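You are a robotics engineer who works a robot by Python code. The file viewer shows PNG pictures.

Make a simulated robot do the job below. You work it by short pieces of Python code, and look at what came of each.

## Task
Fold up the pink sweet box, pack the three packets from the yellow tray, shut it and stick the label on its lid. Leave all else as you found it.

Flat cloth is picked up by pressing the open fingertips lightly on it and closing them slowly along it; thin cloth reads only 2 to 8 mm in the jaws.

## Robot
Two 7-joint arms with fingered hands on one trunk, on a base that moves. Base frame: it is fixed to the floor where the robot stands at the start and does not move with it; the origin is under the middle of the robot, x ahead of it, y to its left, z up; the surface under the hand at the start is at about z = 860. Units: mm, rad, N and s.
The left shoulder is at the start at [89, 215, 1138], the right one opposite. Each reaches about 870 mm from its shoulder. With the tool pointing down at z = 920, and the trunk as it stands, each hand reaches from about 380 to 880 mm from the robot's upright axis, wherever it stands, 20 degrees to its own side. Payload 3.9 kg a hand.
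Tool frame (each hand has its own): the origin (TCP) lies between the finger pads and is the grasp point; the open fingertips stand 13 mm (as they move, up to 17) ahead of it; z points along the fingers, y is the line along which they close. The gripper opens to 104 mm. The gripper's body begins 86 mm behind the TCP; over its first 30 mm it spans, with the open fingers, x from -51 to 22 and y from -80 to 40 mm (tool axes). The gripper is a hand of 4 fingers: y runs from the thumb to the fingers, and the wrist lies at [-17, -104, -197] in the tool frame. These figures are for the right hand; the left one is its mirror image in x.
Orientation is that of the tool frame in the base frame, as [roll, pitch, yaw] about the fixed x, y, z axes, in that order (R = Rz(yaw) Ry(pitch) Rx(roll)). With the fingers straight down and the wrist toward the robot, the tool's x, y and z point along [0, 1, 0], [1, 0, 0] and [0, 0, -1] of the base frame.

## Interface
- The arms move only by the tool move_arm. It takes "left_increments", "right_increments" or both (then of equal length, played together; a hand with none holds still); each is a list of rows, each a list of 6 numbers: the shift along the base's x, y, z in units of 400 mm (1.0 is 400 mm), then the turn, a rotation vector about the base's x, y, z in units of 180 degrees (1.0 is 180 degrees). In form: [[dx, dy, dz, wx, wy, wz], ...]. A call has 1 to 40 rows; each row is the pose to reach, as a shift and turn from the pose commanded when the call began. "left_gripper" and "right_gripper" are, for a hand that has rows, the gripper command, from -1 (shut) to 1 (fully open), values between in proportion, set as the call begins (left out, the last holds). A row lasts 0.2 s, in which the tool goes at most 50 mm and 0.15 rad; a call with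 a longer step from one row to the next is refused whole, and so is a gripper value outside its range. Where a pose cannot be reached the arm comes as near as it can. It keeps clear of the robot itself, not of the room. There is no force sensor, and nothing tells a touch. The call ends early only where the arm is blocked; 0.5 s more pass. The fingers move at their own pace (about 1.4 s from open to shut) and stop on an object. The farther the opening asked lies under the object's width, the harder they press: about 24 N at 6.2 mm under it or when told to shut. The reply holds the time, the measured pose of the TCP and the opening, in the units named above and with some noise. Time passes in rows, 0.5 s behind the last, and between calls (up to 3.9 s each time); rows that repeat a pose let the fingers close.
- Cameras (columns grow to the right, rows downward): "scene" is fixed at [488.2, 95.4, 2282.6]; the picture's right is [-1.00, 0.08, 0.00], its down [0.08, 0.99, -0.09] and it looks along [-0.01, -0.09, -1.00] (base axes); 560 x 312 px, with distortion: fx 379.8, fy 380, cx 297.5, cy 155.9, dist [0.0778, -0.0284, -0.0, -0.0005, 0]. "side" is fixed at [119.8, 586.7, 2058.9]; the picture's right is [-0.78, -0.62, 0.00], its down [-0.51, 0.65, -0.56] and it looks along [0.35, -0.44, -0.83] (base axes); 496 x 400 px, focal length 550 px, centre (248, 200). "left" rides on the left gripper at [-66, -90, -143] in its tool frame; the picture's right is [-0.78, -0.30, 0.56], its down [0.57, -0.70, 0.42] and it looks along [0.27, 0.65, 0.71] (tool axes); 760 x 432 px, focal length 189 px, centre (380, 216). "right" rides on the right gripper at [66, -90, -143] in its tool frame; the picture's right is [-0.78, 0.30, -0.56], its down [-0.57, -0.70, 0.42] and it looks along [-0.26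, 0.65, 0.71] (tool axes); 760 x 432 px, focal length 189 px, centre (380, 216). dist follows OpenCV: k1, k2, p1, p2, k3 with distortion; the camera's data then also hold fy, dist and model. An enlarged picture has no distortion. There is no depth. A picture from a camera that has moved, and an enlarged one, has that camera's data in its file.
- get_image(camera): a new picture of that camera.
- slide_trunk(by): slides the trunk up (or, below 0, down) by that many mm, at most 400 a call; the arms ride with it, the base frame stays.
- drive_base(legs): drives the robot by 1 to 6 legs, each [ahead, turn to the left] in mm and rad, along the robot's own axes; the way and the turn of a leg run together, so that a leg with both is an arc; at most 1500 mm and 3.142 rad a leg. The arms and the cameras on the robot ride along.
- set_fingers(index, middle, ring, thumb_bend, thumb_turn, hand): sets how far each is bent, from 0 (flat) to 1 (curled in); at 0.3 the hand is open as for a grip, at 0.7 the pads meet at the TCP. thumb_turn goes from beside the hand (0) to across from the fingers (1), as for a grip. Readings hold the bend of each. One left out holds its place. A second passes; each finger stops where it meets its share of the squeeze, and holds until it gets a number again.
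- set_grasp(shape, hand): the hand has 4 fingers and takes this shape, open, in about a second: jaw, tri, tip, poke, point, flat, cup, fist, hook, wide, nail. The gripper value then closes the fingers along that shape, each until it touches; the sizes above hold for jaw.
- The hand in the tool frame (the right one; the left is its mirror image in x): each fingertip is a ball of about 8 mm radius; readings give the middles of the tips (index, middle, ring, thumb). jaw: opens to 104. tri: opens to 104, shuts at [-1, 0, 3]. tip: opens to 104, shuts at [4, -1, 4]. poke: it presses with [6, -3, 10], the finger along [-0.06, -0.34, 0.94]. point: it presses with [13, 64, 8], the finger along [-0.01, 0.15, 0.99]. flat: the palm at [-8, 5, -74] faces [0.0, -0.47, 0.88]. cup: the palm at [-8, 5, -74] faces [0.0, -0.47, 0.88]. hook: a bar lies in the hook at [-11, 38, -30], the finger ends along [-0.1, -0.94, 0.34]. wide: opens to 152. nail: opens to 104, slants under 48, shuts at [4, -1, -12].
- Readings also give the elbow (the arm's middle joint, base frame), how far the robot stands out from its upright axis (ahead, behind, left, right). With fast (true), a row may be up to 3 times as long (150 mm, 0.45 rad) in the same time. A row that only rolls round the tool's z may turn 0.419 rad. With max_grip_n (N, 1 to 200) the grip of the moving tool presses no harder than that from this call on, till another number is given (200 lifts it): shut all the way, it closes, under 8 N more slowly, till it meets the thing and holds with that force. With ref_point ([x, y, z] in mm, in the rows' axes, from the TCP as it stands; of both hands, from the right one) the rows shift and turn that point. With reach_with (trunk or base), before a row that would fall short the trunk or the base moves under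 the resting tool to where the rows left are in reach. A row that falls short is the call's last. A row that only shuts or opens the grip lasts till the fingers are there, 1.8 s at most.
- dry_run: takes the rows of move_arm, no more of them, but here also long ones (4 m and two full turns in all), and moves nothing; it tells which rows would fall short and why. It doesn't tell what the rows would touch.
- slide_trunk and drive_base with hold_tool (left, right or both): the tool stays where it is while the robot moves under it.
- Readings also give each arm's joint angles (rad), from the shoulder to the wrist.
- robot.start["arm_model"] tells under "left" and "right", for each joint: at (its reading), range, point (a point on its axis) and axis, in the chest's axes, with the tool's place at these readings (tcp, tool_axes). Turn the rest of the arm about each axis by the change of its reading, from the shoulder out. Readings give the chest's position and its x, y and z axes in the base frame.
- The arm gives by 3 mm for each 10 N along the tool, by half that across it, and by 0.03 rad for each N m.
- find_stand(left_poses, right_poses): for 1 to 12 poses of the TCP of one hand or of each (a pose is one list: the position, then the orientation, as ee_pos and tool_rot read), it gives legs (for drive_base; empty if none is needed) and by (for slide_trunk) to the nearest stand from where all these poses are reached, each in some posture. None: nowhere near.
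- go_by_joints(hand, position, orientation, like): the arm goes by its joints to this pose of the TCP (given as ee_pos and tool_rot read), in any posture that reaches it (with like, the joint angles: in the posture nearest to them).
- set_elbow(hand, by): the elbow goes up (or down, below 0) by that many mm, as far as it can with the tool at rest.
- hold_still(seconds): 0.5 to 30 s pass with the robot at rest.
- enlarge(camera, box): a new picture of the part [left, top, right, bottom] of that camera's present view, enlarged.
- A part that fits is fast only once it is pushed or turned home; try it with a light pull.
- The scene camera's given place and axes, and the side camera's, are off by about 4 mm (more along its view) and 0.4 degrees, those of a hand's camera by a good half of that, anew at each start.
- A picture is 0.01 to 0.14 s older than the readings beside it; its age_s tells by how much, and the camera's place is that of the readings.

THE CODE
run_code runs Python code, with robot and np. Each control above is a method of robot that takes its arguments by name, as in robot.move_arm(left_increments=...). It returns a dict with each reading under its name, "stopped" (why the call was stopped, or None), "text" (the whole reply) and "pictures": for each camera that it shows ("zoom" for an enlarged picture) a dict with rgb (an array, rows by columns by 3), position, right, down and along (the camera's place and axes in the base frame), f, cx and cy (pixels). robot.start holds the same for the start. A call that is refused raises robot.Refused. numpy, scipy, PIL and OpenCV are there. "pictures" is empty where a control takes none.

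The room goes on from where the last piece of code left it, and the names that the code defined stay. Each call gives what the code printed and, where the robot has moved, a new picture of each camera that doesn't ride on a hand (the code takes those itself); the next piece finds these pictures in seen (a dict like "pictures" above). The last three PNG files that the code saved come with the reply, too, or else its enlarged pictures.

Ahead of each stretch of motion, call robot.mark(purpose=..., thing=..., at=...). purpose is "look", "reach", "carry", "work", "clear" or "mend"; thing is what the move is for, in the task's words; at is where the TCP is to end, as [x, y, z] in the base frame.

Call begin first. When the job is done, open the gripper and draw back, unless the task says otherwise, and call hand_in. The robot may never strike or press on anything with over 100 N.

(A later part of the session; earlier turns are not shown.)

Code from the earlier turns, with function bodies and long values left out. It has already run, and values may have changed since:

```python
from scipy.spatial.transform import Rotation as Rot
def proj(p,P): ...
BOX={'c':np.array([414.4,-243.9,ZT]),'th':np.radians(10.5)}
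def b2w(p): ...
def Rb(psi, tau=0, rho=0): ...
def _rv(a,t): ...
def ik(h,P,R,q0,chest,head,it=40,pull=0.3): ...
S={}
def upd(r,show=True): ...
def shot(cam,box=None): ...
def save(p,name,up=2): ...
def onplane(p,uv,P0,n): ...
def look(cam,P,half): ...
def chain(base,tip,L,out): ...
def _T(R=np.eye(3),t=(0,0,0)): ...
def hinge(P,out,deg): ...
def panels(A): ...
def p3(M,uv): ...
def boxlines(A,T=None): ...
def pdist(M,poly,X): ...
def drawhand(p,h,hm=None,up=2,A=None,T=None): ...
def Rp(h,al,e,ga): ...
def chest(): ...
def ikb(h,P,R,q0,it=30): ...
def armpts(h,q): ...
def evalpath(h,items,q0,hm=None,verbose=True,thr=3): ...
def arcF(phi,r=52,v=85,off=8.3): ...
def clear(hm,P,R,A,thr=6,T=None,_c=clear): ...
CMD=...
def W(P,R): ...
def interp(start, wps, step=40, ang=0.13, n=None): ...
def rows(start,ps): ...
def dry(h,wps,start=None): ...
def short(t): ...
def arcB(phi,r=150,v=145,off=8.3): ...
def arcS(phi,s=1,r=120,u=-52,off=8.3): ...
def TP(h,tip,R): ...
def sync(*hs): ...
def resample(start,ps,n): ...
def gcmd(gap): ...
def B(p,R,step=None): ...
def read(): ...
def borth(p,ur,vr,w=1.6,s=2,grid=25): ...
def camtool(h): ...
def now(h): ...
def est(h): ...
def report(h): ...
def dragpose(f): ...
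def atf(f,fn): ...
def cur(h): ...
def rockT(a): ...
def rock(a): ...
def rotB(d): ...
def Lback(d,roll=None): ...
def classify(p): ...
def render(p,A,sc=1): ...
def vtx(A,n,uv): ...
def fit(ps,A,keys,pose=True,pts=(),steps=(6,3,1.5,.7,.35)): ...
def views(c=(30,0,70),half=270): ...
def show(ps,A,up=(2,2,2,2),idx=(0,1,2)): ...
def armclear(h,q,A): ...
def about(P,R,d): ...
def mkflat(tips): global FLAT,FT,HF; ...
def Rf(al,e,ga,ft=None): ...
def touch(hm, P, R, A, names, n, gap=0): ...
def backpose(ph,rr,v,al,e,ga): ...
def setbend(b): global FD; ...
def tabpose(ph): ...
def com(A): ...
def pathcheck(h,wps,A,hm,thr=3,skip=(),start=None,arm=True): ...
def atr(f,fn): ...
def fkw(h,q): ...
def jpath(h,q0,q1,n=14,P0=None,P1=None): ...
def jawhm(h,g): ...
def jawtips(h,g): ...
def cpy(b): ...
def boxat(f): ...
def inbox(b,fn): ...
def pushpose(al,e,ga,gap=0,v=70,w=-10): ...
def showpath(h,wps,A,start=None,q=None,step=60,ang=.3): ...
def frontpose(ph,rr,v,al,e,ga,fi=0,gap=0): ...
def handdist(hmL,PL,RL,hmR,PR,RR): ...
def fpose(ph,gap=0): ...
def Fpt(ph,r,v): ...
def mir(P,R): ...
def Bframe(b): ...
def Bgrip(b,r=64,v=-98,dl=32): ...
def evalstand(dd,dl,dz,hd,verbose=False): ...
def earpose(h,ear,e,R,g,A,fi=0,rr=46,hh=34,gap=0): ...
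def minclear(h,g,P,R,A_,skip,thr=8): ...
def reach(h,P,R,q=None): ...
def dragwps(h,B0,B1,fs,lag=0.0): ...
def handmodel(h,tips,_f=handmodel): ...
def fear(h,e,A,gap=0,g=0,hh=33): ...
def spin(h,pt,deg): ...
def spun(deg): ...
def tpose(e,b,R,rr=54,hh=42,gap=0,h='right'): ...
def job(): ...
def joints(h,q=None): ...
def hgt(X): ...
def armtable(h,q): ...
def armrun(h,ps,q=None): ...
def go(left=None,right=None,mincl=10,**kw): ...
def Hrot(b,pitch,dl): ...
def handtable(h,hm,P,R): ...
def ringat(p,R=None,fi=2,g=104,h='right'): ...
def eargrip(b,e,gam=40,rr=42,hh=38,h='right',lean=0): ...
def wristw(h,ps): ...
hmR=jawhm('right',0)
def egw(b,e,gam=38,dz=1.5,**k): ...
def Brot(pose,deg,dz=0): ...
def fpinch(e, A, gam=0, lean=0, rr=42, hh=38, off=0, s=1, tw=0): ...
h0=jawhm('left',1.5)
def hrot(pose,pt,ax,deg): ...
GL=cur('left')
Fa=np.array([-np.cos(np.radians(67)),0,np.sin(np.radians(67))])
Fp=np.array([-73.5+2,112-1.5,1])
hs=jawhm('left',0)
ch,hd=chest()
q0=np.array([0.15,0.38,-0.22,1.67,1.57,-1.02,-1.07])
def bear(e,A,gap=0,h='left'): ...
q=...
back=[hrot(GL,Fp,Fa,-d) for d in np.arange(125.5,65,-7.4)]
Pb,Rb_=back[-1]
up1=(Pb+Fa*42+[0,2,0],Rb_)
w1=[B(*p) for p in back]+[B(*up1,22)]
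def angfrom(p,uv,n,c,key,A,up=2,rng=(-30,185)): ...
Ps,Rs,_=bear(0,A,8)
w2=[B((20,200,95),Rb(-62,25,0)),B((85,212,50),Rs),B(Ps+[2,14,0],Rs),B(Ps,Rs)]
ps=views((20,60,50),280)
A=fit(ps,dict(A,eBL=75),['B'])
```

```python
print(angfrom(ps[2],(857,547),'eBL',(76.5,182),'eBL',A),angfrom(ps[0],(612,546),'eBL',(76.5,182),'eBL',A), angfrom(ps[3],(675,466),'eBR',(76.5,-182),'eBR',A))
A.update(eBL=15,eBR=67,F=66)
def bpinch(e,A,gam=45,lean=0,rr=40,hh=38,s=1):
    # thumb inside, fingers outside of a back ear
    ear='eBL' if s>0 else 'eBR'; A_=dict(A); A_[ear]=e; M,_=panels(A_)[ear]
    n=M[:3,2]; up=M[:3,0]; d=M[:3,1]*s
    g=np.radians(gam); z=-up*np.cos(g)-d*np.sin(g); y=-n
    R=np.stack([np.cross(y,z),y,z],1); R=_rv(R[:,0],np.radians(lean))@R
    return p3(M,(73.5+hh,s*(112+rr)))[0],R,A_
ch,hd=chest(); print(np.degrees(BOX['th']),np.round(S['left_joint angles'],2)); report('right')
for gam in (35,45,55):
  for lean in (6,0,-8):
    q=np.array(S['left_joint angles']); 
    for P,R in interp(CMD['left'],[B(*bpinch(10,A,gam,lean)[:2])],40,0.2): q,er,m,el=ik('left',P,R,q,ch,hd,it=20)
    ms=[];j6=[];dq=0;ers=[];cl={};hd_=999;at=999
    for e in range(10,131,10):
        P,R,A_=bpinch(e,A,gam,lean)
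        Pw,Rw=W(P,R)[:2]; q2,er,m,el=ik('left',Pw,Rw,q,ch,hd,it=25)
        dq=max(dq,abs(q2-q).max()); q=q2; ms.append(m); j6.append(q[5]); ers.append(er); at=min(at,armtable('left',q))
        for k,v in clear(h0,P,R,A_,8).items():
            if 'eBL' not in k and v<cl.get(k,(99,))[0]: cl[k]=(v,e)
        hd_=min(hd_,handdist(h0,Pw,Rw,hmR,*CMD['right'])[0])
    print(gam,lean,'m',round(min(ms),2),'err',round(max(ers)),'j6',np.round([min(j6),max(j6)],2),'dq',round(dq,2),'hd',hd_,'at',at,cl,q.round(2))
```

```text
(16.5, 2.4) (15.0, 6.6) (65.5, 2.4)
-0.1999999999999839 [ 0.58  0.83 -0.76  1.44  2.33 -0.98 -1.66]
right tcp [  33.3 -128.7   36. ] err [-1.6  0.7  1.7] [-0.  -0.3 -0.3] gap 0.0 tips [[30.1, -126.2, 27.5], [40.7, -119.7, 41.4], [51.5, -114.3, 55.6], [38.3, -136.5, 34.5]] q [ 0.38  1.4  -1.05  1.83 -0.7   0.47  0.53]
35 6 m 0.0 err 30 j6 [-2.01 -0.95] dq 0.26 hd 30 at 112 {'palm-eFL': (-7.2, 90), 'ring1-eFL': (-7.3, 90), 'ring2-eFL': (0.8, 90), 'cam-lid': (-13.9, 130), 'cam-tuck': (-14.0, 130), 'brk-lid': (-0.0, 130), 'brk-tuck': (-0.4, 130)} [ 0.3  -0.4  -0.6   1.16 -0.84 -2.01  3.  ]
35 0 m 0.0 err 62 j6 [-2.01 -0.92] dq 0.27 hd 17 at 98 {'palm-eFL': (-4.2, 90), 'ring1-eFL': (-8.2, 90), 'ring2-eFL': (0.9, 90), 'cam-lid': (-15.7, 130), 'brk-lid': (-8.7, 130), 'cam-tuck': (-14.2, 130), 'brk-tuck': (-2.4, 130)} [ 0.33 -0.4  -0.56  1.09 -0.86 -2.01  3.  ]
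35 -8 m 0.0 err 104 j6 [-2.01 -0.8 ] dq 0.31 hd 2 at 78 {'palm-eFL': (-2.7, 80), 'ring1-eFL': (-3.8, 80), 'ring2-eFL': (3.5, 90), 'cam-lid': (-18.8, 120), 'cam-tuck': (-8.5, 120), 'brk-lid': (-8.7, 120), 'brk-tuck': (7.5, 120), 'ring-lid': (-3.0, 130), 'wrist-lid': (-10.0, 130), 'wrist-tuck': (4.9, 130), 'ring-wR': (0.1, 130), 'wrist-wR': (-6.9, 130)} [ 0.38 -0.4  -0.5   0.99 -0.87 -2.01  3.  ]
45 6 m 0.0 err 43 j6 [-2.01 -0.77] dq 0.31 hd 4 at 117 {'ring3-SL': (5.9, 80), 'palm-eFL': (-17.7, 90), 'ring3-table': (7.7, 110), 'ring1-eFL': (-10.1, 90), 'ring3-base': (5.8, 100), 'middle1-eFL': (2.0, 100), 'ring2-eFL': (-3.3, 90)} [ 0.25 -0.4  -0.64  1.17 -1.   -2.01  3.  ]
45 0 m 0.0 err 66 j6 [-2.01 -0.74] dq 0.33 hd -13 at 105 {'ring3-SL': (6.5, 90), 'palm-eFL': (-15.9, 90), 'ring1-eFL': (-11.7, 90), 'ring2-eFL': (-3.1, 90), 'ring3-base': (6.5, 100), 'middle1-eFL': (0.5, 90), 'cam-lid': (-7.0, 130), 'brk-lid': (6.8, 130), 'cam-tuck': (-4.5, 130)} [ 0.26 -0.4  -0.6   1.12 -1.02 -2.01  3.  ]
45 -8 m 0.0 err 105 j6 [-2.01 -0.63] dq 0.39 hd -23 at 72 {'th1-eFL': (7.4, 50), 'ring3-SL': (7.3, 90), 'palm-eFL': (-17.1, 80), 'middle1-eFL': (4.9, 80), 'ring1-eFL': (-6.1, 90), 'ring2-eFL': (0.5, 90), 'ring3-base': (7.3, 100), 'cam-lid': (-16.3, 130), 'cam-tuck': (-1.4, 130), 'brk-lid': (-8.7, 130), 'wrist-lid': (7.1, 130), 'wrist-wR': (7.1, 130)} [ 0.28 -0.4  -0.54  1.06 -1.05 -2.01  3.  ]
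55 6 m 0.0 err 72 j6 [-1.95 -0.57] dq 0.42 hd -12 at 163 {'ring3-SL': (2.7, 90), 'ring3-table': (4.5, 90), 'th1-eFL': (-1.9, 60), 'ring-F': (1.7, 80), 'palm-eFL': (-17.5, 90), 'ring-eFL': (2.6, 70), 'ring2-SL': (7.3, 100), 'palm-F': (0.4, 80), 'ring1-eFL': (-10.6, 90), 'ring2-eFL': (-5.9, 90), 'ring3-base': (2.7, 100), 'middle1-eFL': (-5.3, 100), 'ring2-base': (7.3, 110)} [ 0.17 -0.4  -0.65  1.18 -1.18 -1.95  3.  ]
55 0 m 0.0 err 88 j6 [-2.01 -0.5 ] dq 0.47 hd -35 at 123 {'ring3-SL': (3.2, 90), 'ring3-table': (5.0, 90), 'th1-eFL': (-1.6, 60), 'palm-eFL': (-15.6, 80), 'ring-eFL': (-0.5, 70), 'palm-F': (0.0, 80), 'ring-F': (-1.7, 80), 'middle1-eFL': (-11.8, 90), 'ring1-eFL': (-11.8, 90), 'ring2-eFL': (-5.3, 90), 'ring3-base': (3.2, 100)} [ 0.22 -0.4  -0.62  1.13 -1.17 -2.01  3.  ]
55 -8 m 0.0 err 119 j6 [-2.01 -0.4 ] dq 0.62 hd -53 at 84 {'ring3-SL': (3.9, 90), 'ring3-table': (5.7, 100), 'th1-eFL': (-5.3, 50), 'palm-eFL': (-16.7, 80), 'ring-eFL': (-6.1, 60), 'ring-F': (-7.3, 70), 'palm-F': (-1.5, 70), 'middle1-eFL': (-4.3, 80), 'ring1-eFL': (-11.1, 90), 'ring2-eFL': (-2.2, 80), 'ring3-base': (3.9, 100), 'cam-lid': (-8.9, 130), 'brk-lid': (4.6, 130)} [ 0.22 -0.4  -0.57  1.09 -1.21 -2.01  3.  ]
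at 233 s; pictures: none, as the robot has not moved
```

```python
def bpinch2(e,A,gam=40,lean=0,rr=42,hh=38):
    P,R=eargrip(A['B'],e,gam,rr,hh,'left',lean); return P,R,dict(A,eBL=e)
ch,hd=chest()
for gam in (25,38,50,62):
  for lean in (0,-10):
    for br,qs in (('neg',np.array([0.58,0.83,-0.76,1.44,2.33,-0.98,-1.66])),('pos',np.array([0.6,1.3,-1.2,1.6,-0.7,0.9,0.8]))):
        q=qs.copy(); o=[]; cl={}
        for e in (125,110,95,80,65,50,35,20):
            P,R,A_=bpinch2(e,A,gam,lean); Pw,Rw=W(P,R)[:2]; q,er,m,el=ik('left',Pw,Rw,q,ch,hd,it=40)
            o.append((e,round(er),round(float(m),1),min(999,armtable('left',q))))
            for k,v in clear(h0,P,R,A_,6).items():
                if 'eBL' not in k and v<cl.get(k,(99,))[0]: cl[k]=(v,e)
        print(gam,lean,br,o[::1],q.round(2),cl if br=='neg' else '')
```

```text
25 0 neg [(125, 100, 0.0, 683), (110, 82, 0.0, 663), (95, 0, 0.1, 618), (80, 0, 0.2, 618), (65, 0, 0.5, 170), (50, 0, 0.6, 167), (35, 0, 0.8, 122), (20, 0, 0.6, 124)] [ 0.87  0.78 -0.97  1.54  1.89 -1.45 -2.21] {'ring2-B': (-5.6, 125), 'ring3-B': (-3.7, 125), 'ring1-lid': (-5.3, 125), 'ring2-lid': (-5.3, 125), 'ring3-lid': (-2.9, 125), 'palm-wL': (-14.6, 20)}
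25 0 pos [(125, 0, 0.4, 617), (110, 0, 0.4, 617), (95, 0, 0.4, 618), (80, 0, 0.4, 618), (65, 0, 0.3, 189), (50, 0, 0.7, 143), (35, 0, 0.9, 122), (20, 0, 0.7, 124)] [ 1.14  0.84 -1.55  1.2  -0.81  1.27  0.46] 
25 -10 neg [(125, 233, 0.0, 670), (110, 0, 0.0, 600), (95, 0, 0.3, 600), (80, 0, 0.4, 601), (65, 0, 0.6, 145), (50, 0, 0.8, 145), (35, 0, 0.6, 106), (20, 0, 0.4, 107)] [ 0.93  0.68 -0.97  1.29  2.01 -1.63 -2.32] {'ring2-B': (-2.8, 125), 'ring3-B': (-0.9, 125), 'ring1-lid': (0.3, 125), 'ring2-lid': (-2.8, 125), 'ring3-lid': (-0.9, 125), 'palm-wL': (-16.8, 35), 'ring1-wL': (4.9, 20)}
25 -10 pos [(125, 0, 0.5, 600), (110, 0, 0.5, 600), (95, 0, 0.5, 600), (80, 0, 0.7, 601), (65, 0, 0.9, 134), (50, 0, 1.0, 120), (35, 0, 0.8, 106), (20, 0, 0.5, 107)] [ 1.15  0.71 -1.58  0.96 -0.7   1.5   0.35] 
38 0 neg [(125, 504, 0.0, 760), (110, 218, 0.0, 652), (95, 0, 0.0, 585), (80, 0, 0.3, 586), (65, 0, 0.4, 587), (50, 0, 0.5, 144), (35, 0, 0.7, 90), (20, 0, 0.5, 91)] [ 0.67  0.76 -0.74  1.56  1.87 -1.47 -2.39] {'ring2-B': (-0.2, 125), 'ring3-B': (1.6, 125), 'ring1-lid': (3.9, 125), 'ring2-lid': (-0.3, 125), 'ring3-lid': (1.6, 125), 'palm-wL': (4.3, 20)}
38 0 pos [(125, 0, 0.5, 584), (110, 0, 0.4, 584), (95, 0, 0.4, 585), (80, 0, 0.5, 586), (65, 0, 0.6, 587), (50, 0, 0.8, 157), (35, 0, 1.0, 90), (20, 0, 0.8, 91)] [ 1.05  0.91 -1.51  1.25 -0.68  1.2   0.21] 
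38 -10 neg [(125, 407, 0.0, 604), (110, 50, 0.0, 576), (95, 0, 0.3, 570), (80, 0, 0.4, 571), (65, 0, 0.5, 572), (50, 0, 0.7, 126), (35, 0, 0.6, 76), (20, 0, 0.4, 77)] [ 0.78  0.67 -0.78  1.32  1.98 -1.64 -2.49] {'ring2-B': (3.6, 125), 'ring3-B': (2.4, 125), 'ring2-lid': (3.1, 125), 'ring3-lid': (4.0, 125), 'th1-eFL': (5.8, 95), 'palm-wL': (1.6, 20)}
38 -10 pos [(125, 0, 0.5, 569), (110, 0, 0.5, 569), (95, 0, 0.5, 570), (80, 0, 0.7, 571), (65, 0, 0.8, 572), (50, 0, 1.0, 97), (35, 0, 0.8, 76), (20, 0, 0.5, 77)] [ 1.04  0.77 -1.49  1.   -0.66  1.47  0.15] 
50 0 neg [(125, 13, 0.0, 542), (110, 204, 0.0, 536), (95, 0, 0.0, 551), (80, 0, 0.3, 552), (65, 0, 0.4, 553), (50, 0, 0.5, 555), (35, 0, 0.6, 56), (20, 0, 0.4, 58)] [ 0.51  0.67 -0.53  1.54  1.84 -1.52 -2.57] {'ring2-B': (5.7, 125), 'ring3-B': (5.1, 125), 'ring2-lid': (5.2, 125), 'th1-eFL': (-1.8, 95), 'palm-eFL': (-3.3, 65), 'index1-eFL': (-0.0, 65)}
50 0 pos [(125, 0, 0.5, 551), (110, 0, 0.5, 551), (95, 0, 0.5, 551), (80, 0, 0.5, 552), (65, 0, 0.7, 553), (50, 0, 0.8, 555), (35, 0, 1.0, 56), (20, 0, 0.7, 58)] [ 0.83  0.9  -1.26  1.22 -0.72  1.26  0.05] 
50 -10 neg [(125, 4, 0.0, 536), (110, 0, 0.0, 539), (95, 0, 0.3, 539), (80, 0, 0.3, 540), (65, 0, 0.5, 541), (50, 0, 0.8, 117), (35, 0, 0.9, 45), (20, 0, 0.6, 47)] [ 1.03  0.81 -1.59  1.02 -0.45  1.43 -0.11] {'th1-eFL': (-9.2, 95), 'palm-eFL': (-1.0, 65), 'index1-eFL': (-6.6, 65)}
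50 -10 pos [(125, 0, 0.5, 538), (110, 0, 0.5, 539), (95, 0, 0.6, 539), (80, 0, 0.7, 540), (65, 0, 0.8, 541), (50, 0, 1.0, 117), (35, 0, 0.7, 45), (20, 0, 0.5, 47)] [ 0.89  0.76 -1.29  0.98 -0.7   1.51 -0.01] 
62 0 neg [(125, 0, 0.1, 515), (110, 0, 0.0, 515), (95, 0, 0.2, 516), (80, 0, 0.3, 516), (65, 0, 0.4, 518), (50, 0, 0.6, 519), (35, 0, 0.9, 99), (20, 0, 0.8, 23)] [ 0.95  0.94 -1.59  1.24 -0.29  1.2  -0.35] {'th1-eFL': (-13.3, 95), 'palm-eFL': (-17.1, 65), 'index1-eFL': (-8.4, 65), 'middle1-eFL': (3.1, 50)}
62 0 pos [(125, 0, 0.6, 515), (110, 0, 0.6, 515), (95, 0, 0.5, 516), (80, 0, 0.6, 516), (65, 0, 0.6, 518), (50, 0, 0.3, 133), (35, 0, 0.2, 99), (20, 0, 0.1, 23)] [ 1.59  0.65 -2.42  1.17 -2.59 -1.27  2.57] 
62 -10 neg [(125, 0, 0.1, 506), (110, 0, 0.2, 506), (95, 0, 0.3, 507), (80, 0, 0.3, 508), (65, 0, 0.5, 509), (50, 0, 0.8, 104), (35, 0, 0.9, 13), (20, 0, 0.5, 15)] [ 0.97  0.8  -1.59  0.98 -0.33  1.47 -0.34] {'th1-eFL': (-17.8, 95), 'palm-eFL': (-16.9, 80), 'index1-eFL': (-11.2, 65), 'middle1-eFL': (0.6, 65)}
62 -10 pos [(125, 0, 0.6, 506), (110, 0, 0.6, 506), (95, 0, 0.6, 507), (80, 0, 0.7, 508), (65, 0, 0.4, 509), (50, 0, 0.3, 105), (35, 0, 0.2, 13), (20, 0, 0.1, 15)] [ 1.52  0.54 -2.42  0.93 -2.64 -1.51  2.64]
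at 233 s; pictures: none, as the robot has not moved
```

```python
GA=dict(gam=40,lean=-5,rr=43,hh=37)
Pg,Rg,_=bpinch2(22,A,**GA); print(Pg.round(1), cur('left')[0].round(1))
P0,R0=cur('left')
pre=(Pg-Rg[:,2]*48,Rg)
w=[B(P0+[14,12,0],R0),B((100,205,60),Rot.from_matrix(Rg@R0.T).__pow__(0.5).as_matrix()@R0),B(*pre),B(Pg,Rg)]
pathcheck('left',w[:2],A,jawhm('left',15),thr=8)
pathcheck('left',w[2:],A,jawhm('left',36),thr=8,start=w[1])
q=showpath('left',w,A,step=100,ang=.5)
for e in range(30,131,10):
    P,R,A_=bpinch2(e,A,**GA); Pw,Rw=W(P,R)[:2]; q,er,m,el=ik('left',Pw,Rw,q,ch,hd,it=25)
    print(e,P.round(),round(er),round(m,2),q.round(2),armtable('left',q),{k:v for k,v in clear(h0,P,R,A_,8).items() if 'eBL' not in k})
print(dry('left',w+[B(*bpinch2(e,A,**GA)[:2]) for e in (50,80,110,130)])[:400])
```

```text
[ 56.3 151.9  37.5] [ 83.9 145.6  32.1]
left clear: {'index1-eBL': (7.7, 0.0), 'index2-eBL': (3.7, 0.0), 'index3-eBL': (6.0, 0.0)} | every row is in reach
left clear: {'index3-eBL': (4.2, 0.2), 'ring1-wL': (5.0, 0.3), 'ring2-wL': (2.9, 0.3), 'ring3-wL': (4.8, 0.3), 'palm-wL': (7.4, 1.0)} | every row is in reach
[ 98. 158.  32.] 0 0.75 [ 0.5   0.7  -0.55  1.38  2.11 -1.13 -1.58] 131.0
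[ 99. 181.  46.] 0 0.61 [ 0.54  0.65 -0.44  1.3   2.02 -1.4  -1.8 ] 165.0
[100. 205.  60.] 0 0.43 [ 0.62  0.67 -0.45  1.24  2.   -1.58 -2.05] 188.0
[ 74. 193.  67.] 0 0.4 [ 0.62  0.73 -0.52  1.41  1.99 -1.6  -2.23] 162.0
[ 48. 182.  74.] 0 0.41 [ 0.62  0.81 -0.61  1.59  1.95 -1.6  -2.39] 135.0
[ 56. 152.  38.] 0 0.46 [ 0.66  0.71 -0.69  1.48  1.9  -1.55 -2.44] 95.0
30 [ 51. 149.  37.] 0 0.58 [ 0.56  0.74 -0.64  1.61  1.86 -1.43 -2.32] 77 {}
40 [ 45. 145.  37.] 0 0.73 [ 0.44  0.77 -0.59  1.76  1.78 -1.28 -2.17] 76 {}
50 [ 39. 140.  37.] 0 0.62 [ 0.34  0.8  -0.57  1.89  1.67 -1.12 -2.  ] 131 {}
60 [ 35. 134.  37.] 0 0.5 [ 0.25  0.82 -0.58  2.01  1.51 -0.95 -1.8 ] 574 {'index1-eFL': 4.4}
70 [ 32. 127.  37.] 0 0.41 [ 0.18  0.82 -0.63  2.1   1.26 -0.81 -1.55] 573 {}
80 [ 30. 119.  37.] 0 0.35 [ 0.11  0.76 -0.67  2.16  0.93 -0.74 -1.26] 572 {}
90 [ 29. 112.  37.] 0 0.34 [ 0.02  0.63 -0.69  2.17  0.58 -0.75 -1.02] 572 {'th1-eFL': 4.6}
100 [ 30. 105.  37.] 0 0.36 [-0.06  0.47 -0.7   2.15  0.26 -0.79 -0.85] 571 {'th1-eFL': 6.5}
110 [32. 97. 37.] 0 0.42 [-0.12  0.31 -0.73  2.1  -0.03 -0.82 -0.7 ] 571 {'ring3-B': 7.8}
120 [35. 91. 37.] 0 0.49 [-0.14  0.19 -0.76  2.02 -0.31 -0.85 -0.5 ] 571 {'ring2-B': 6.1, 'ring3-B': 4.9, 'ring2-lid': 5.9, 'ring3-lid': 7.0}
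130 [39. 84. 37.] 0 0.53 [-0.11  0.13 -0.81  1.93 -0.55 -0.92 -0.24] 571 {'ring2-B': 0.4, 'ring3-B': 1.6, 'ring1-lid': 5.2, 'ring2-lid': 0.2, 'ring3-lid': 2.0}
every row is in reach
left fingertips at the last pose, as now bent (base frame): [[258.0, -295.0, 893.0], [266.0, -285.0, 905.0], [277.0, -278.0, 920.0], [257.0, -286.0, 900.0]]
at 233 s; pictures: scene, side
```

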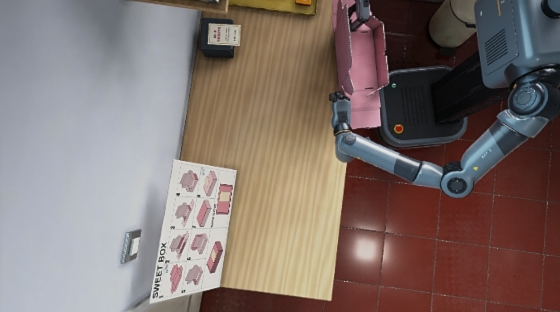

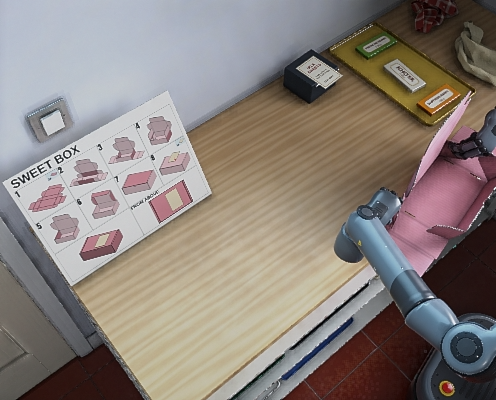

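```python
Pg,Rg,_=bpinch2(16,dict(A),**GA)
pre=(Pg-Rg[:,2]*56+[0,6,0],Rg)
Rh=Rot.from_matrix(Rg@R0.T).__pow__(0.45).as_matrix()@R0
w=[B(P0+[16,16,1],R0),B((104,212,58),Rh),B(*pre)]
pathcheck('left',w,dict(A,eBL=8,wL=15),jawhm('left',36),thr=8)
robot.mark(purpose='reach',thing='left back ear of the pink sweet box',at=b2w(Pg).tolist())
go(left=w,lg=36,step=30)
ps=views((20,60,50),280)
A=fit(ps,dict(A,eBL=8),['B','wL','eBL','F'])
show(ps,A,up=(2,2,2,2),idx=(0,2,3))
```

```text
left clear: {'index2-eBL': (-0.0, 0.0), 'index3-eBL': (2.2, 0.0), 'index1-wL': (4.0, 0.0), 'index2-wL': (5.5, 0.0), 'th3-table': (6.6, 0.0)} | every row is in reach
left arm over table 68 margin 0.32
t 236.0 rows 12
left tcp [ 51.9 197.   80. ] err [-2.2  1.9 -0.2] [-0.   0.3 -0.3] gap 36.9 tips [[25.4, 196.1, 72.3], [29.8, 180.9, 85.9], [32.7, 167.5, 102.2], [78.7, 201.1, 76.8]] q [ 0.76  0.86 -0.76  1.48  2.07 -1.65 -2.52]
{'B': 91.4, 'lid': 0.0, 'wL': 30.5, 'wR': 0, 'tuck': 0, 'SL': 0, 'SR': 0, 'F': 68.9, 'eFL': 61, 'eFR': 58.2, 'eBR': 67, 'eBL': 46.3} shift [-0.6 -0.   0. ] dth 0.17 edge u -7.6
at 236 s; pictures: scene, side, a.png, b.png, c.png
```

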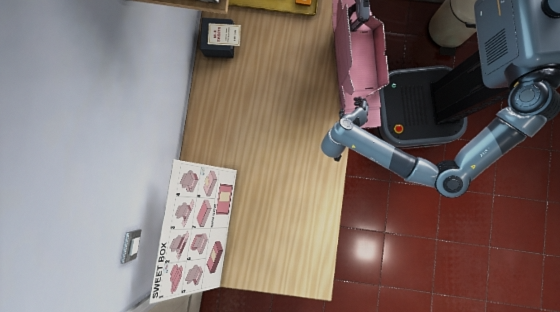

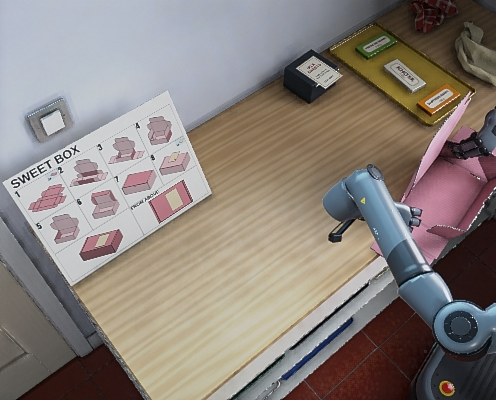

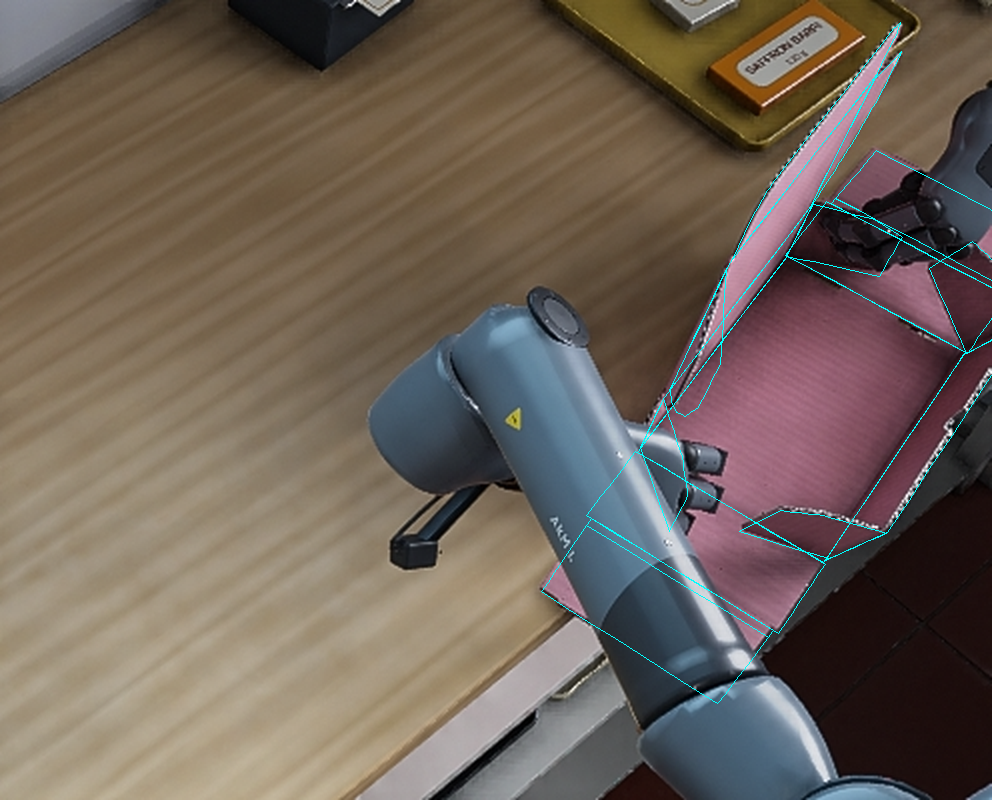

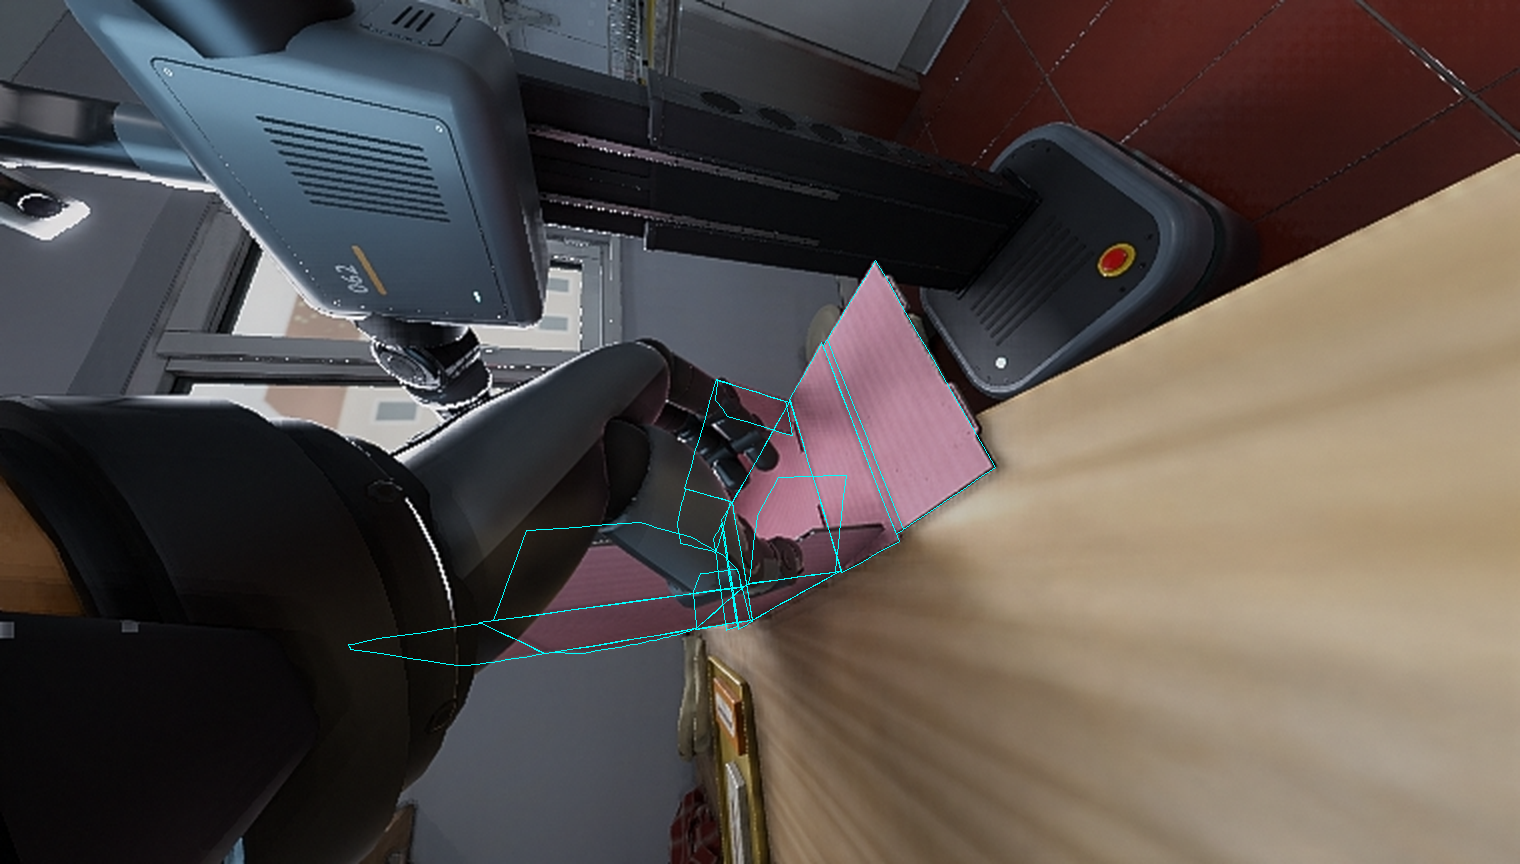

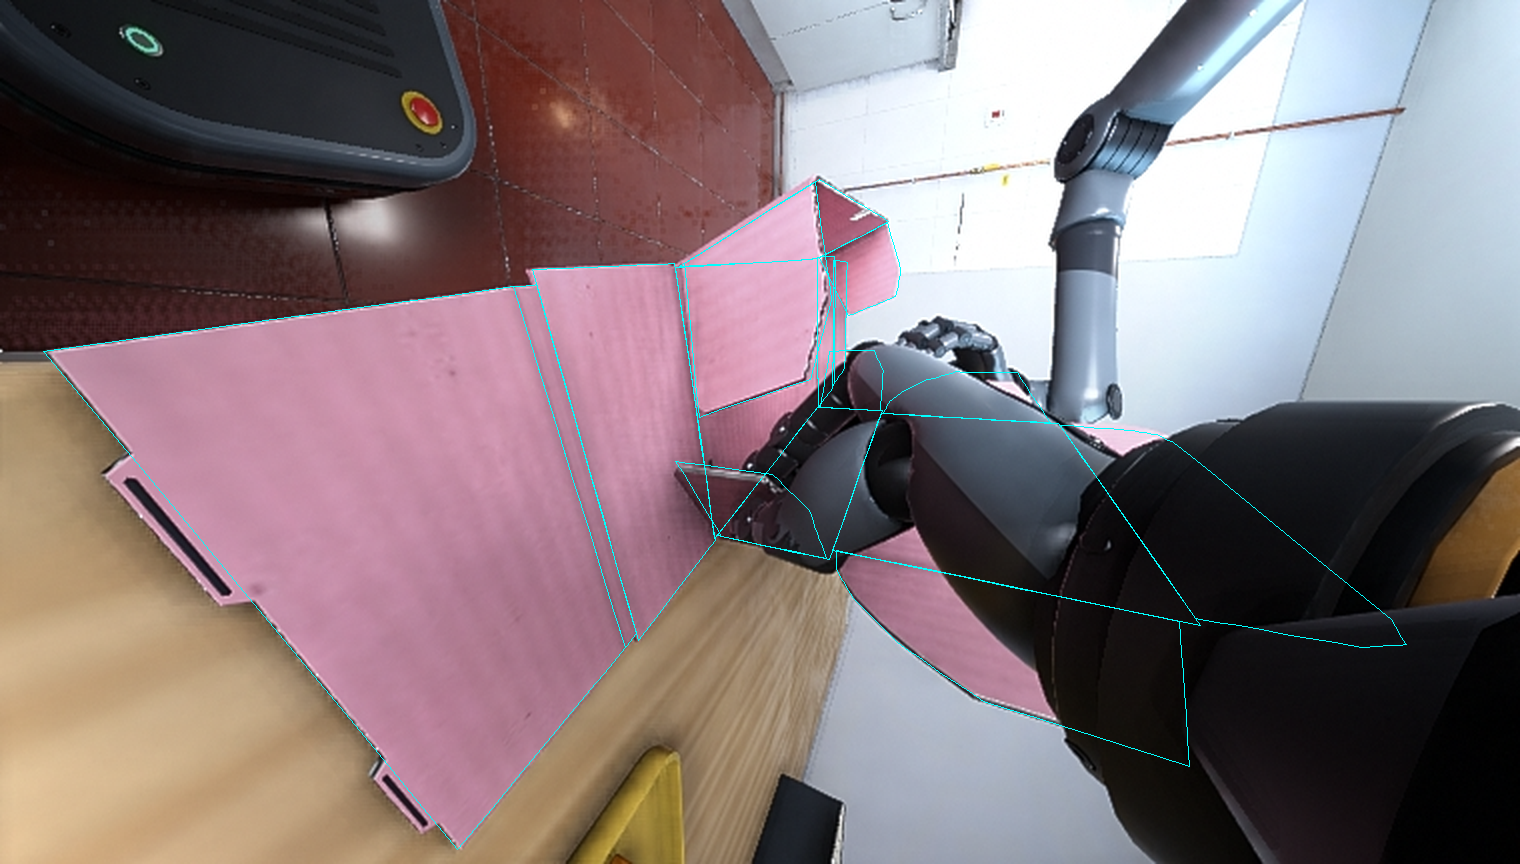

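```python
A.update(wL=17,F=66,eBR=65)
e0,_=angfrom(ps[2],(884,526),'eBL',(76.5,182),'eBL',A); print(e0,_)
A.update(eBL=e0)
Pg,Rg,_=bpinch2(max(e0,8)+3,A,**GA); Pg=Pg+[2,-1.5,0]
w=[B(Pg-Rg[:,2]*30,Rg),B(Pg,Rg)]
pathcheck('left',w,A,jawhm('left',36),thr=8)
print(clear(h0,Pg,Rg,A,8))
```

```text
7.0 1.6
left clear: {'palm-wL': (4.6, 1.0)} | every row is in reach
{'index3-eBL': 2.1, 'middle2-eBL': 6.4, 'middle3-eBL': 1.1, 'ring3-eBL': -0.1, 'th2-eBL': 3.5, 'th3-eBL': -0.7, 'palm-wL': 4.6}
at 236 s; pictures: scene, side
```

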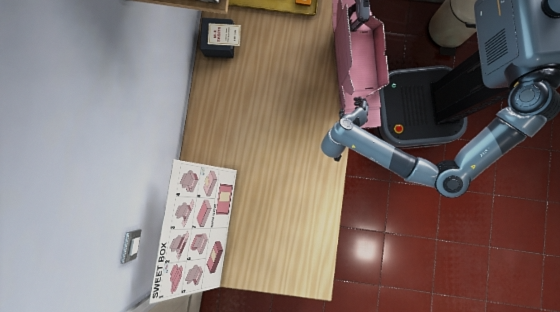

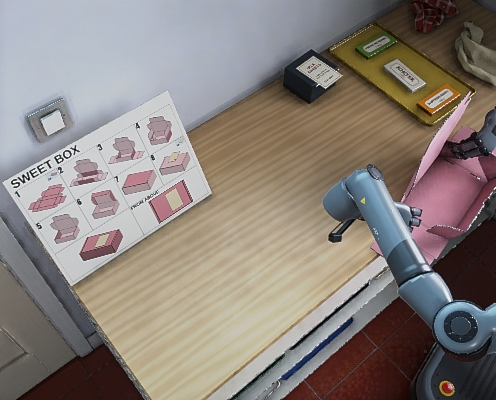

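```python
GA=dict(gam=41.5,lean=-5,rr=44,hh=36)
Pg,Rg,_=bpinch2(11,A,**GA); Pg=Pg+[2,-1.5,0]
go(left=[B(Pg-Rg[:,2]*30,Rg),B(Pg,Rg,16)])
def shut(h,**k):
    r=robot.move_arm(**{h+'_increments':[[0]*6],h+'_gripper':-1},**k); upd(r,False); report(h); return r
shut('left')
ps=views((20,60,50),280)
A=fit(ps,dict(A,eBL=10),['B'])
show(ps,A,up=(2,2,2,2),idx=(0,2,3))
```

```text
left arm over table 74 margin 0.31
t 237.1 rows 3
left tcp [ 64.  155.2  36.1] err [-2.3  1.5 -0.7] [-0.1  0.4 -0.3] gap 37.1 tips [[37.5, 156.4, 28.4], [40.6, 141.2, 42.5], [42.4, 127.9, 59.0], [91.1, 156.7, 32.7]] q [ 0.82  0.66 -0.82  1.27  1.99 -1.67 -2.65]
left tcp [ 63.6 155.   35.7] err [-2.7  1.4 -1.1] [-0.1  0.2 -0.2] gap 0.0 tips [[58.9, 157.6, 28.7], [60.6, 143.9, 40.6], [62.1, 132.1, 55.8], [72.5, 155.1, 33.9]] q [ 0.82  0.66 -0.82  1.27  1.99 -1.67 -2.65]
{'B': 91.4, 'lid': 0.0, 'wL': 17, 'wR': 0, 'tuck': 0, 'SL': 0, 'SR': 0, 'F': 66, 'eFL': 61, 'eFR': 58.2, 'eBR': 65, 'eBL': 10} shift [1.3 0.4 0. ] dth -0.55 edge u -8.8
at 239 s; pictures: scene, side, a.png, b.png, c.png
```

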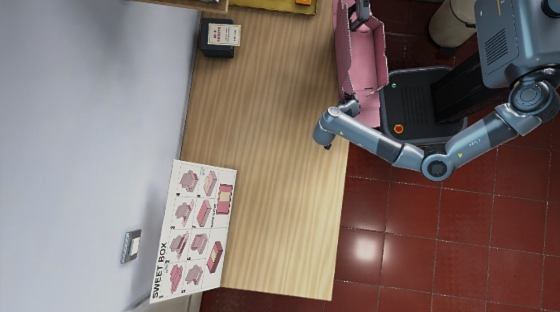

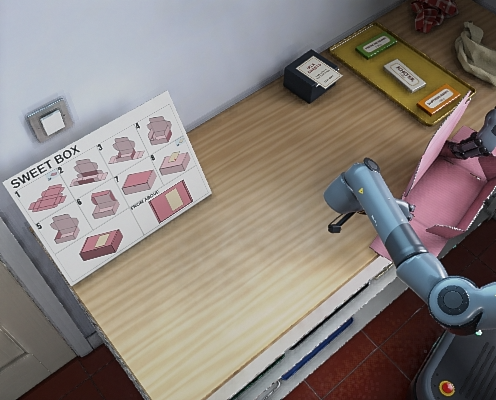

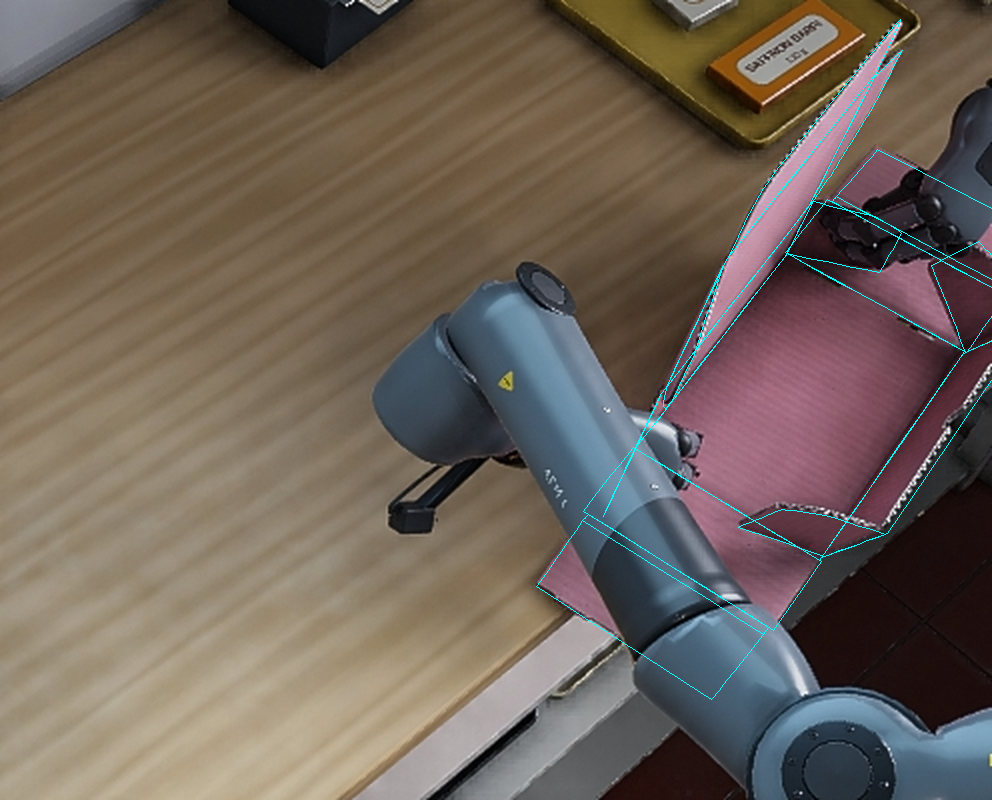

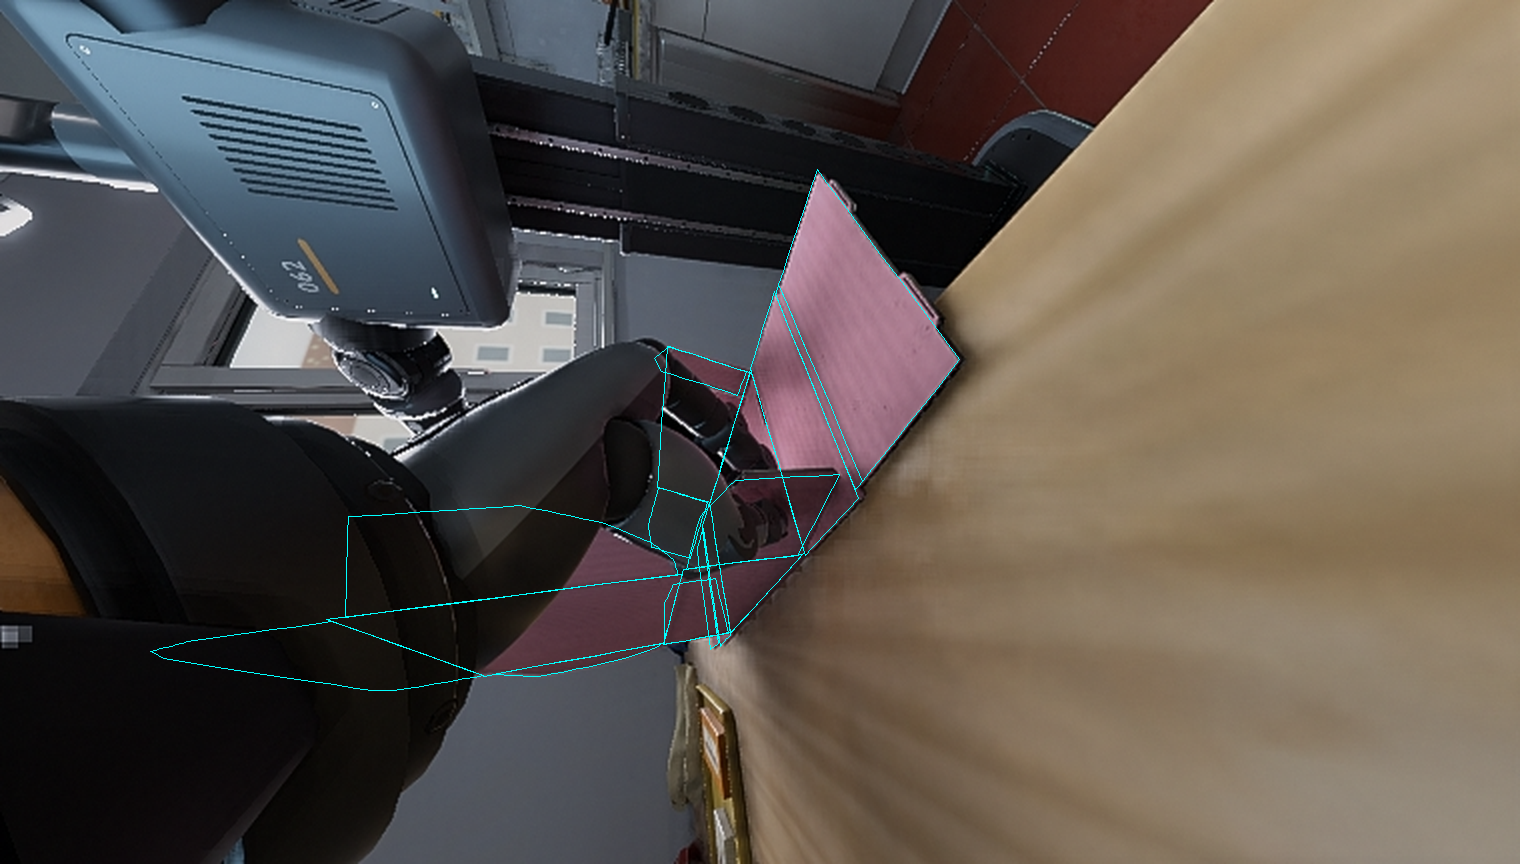

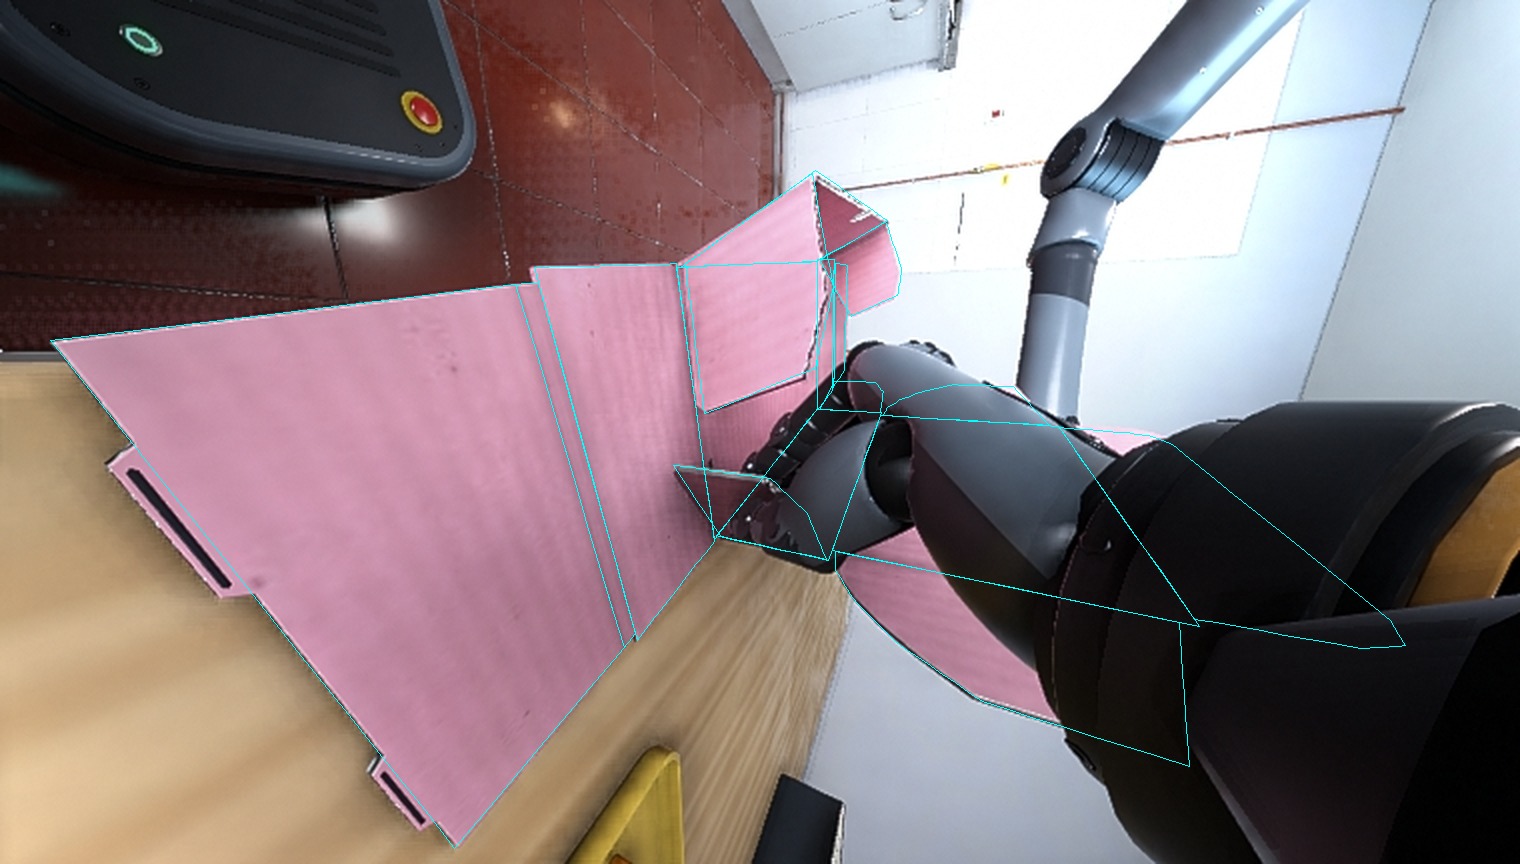

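```python
A.update(F=68,eBL=10)
GL=cur('left'); GR=cur('right'); GRu=(GR[0]+[0.8,0,3.2],GR[1])
Ba=np.array([np.cos(np.radians(91)),0,np.sin(np.radians(91))])
hL=np.array([73.5+2,112-1.3,1]); hR=np.array([73.5+1.5,-112-0.5,1])
tL=lambda d:hrot(GL,hL,Ba,d); tR=lambda d:hrot(GRu,hR,Ba,-d)
qR=np.array(S['right_joint angles'])
for dl,dr in [(0,0),(20,20),(30,30),(45,45),(62,62),(80,45),(100,25),(120,3)]:
    A_=dict(A,eBL=10+dl,eBR=62+dr); a=tL(dl); b=tR(dr)
    qR,er,m,el=ik('right',*W(*b)[:2],qR,ch,hd,it=25)
    print(dl,dr,a[0].round(),b[0].round(),round(er),round(m,2),qR.round(2),{k:v for k,v in clear(h0,*a,A_,7).items() if 'eBL' not in k},{k:v for k,v in clear(hmR,*b,A_,7).items() if 'eBR' not in k},handdist(h0,*W(*a)[:2],hmR,*W(*b)[:2]))
```

```text
0 0 [ 63. 154.  37.] [  36. -130.   38.] 0 0.69 [ 0.39  1.4  -1.05  1.82 -0.7   0.49  0.54] {} {} (217, 'ring3', 'ring1')
20 20 [ 49. 147.  37.] [  32. -115.   37.] 0 0.52 [ 0.56  1.46 -1.32  2.   -0.8   0.02  0.9 ] {} {} (192, 'ring2', 'ring1')
30 30 [ 43. 142.  36.] [  32. -108.   37.] 0 0.43 [ 0.86  1.45 -1.69  2.08 -0.66 -0.28  0.94] {} {} (173, 'ring1', 'middle1')
45 45 [ 36. 133.  36.] [ 35. -97.  38.] 0 0.34 [ 0.86  1.34 -1.72  2.18 -0.39 -0.67  0.83] {'index1-eFL': 2.5} {'ring2-B': 6.1, 'ring3-B': 4.7, 'ring2-lid': 6.1} (136, 'ring1', 'index1')
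62 62 [ 31. 121.  36.] [ 41. -87.  38.] 0 0.33 [ 0.78  1.16 -1.6   2.18 -0.21 -1.05  0.82] {} {'ring2-B': -3.2, 'ring3-B': -1.3, 'ring1-lid': -0.4, 'ring2-lid': -3.2, 'ring3-lid': -1.3} (96, 'ring1', 'index1')
80 45 [ 30. 107.  36.] [ 35. -97.  38.] 0 0.33 [ 0.72  1.33 -1.56  2.18 -0.34 -0.66  0.72] {'th1-eFL': 3.1} {'ring2-B': 6.1, 'ring3-B': 4.7, 'ring2-lid': 6.1} (101, 'middle1', 'palm')
100 25 [34. 92. 36.] [  32. -112.   37.] 0 0.44 [ 0.63  1.46 -1.44  2.07 -0.56 -0.15  0.71] {'ring3-B': 6.1} {} (98, 'index1', 'middle1')
120 3 [43. 79. 36.] [  35. -128.   38.] 0 0.65 [ 0.42  1.42 -1.09  1.86 -0.67  0.41  0.55] {'ring2-B': -2.9, 'ring3-B': -1.4, 'ring1-lid': 1.7, 'ring2-lid': -3.1, 'ring3-lid': -1.2} {} (96, 'index1', 'ring1')
at 239 s; pictures: none, as the robot has not moved
```

```python
robot.mark(purpose='work',thing='back ears of the pink sweet box',at=b2w(tL(114)[0]).tolist())
ds=np.linspace(0,54,10)
go(left=[B(*tL(d)) for d in np.linspace(1,56,10)],right=[B(*tR(d)) for d in ds])
ps=views((20,0,50),280)
A=fit(ps,dict(A,eBL=64,eBR=114),['B'])
show(ps,A,up=(2,2,2,2),idx=(0,2,3))
```

```text
left arm over table 73 margin 0.35
right arm over table 84 margin 0.32
t 242.4 rows 10
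left tcp [ 31.3 127.3  35.9] err [-1.4  1.9 -0.4] [-0.2  0.2 -0.4] gap 0.0 tips [[26.6, 124.7, 29.0], [38.9, 118.7, 41.0], [49.6, 114.1, 55.5], [36.1, 134.7, 34.1]] q [ 0.41  1.03 -0.87  2.09  1.48 -0.59 -1.6 ]
right tcp [ 37.9 -90.1  37.5] err [-0.   1.3 -0. ] [ 0.1  0.  -0.5] gap 0.0 tips [[37.3, -87.2, 30.0], [50.1, -90.8, 41.7], [61.0, -97.6, 56.1], [34.5, -98.7, 35.8]] q [ 0.94  1.25 -1.79  2.19 -0.3  -0.89  0.9 ]
{'B': 89.5, 'lid': 0.0, 'wL': 17, 'wR': 0, 'tuck': 0, 'SL': 0, 'SR': 0, 'F': 68, 'eFL': 61, 'eFR': 58.2, 'eBR': 114, 'eBL': 64} shift [ 0.2 -0.5  0. ] dth -0.0 edge u -9.1
at 242 s; pictures: scene, side, a.png, b.png, c.png
```

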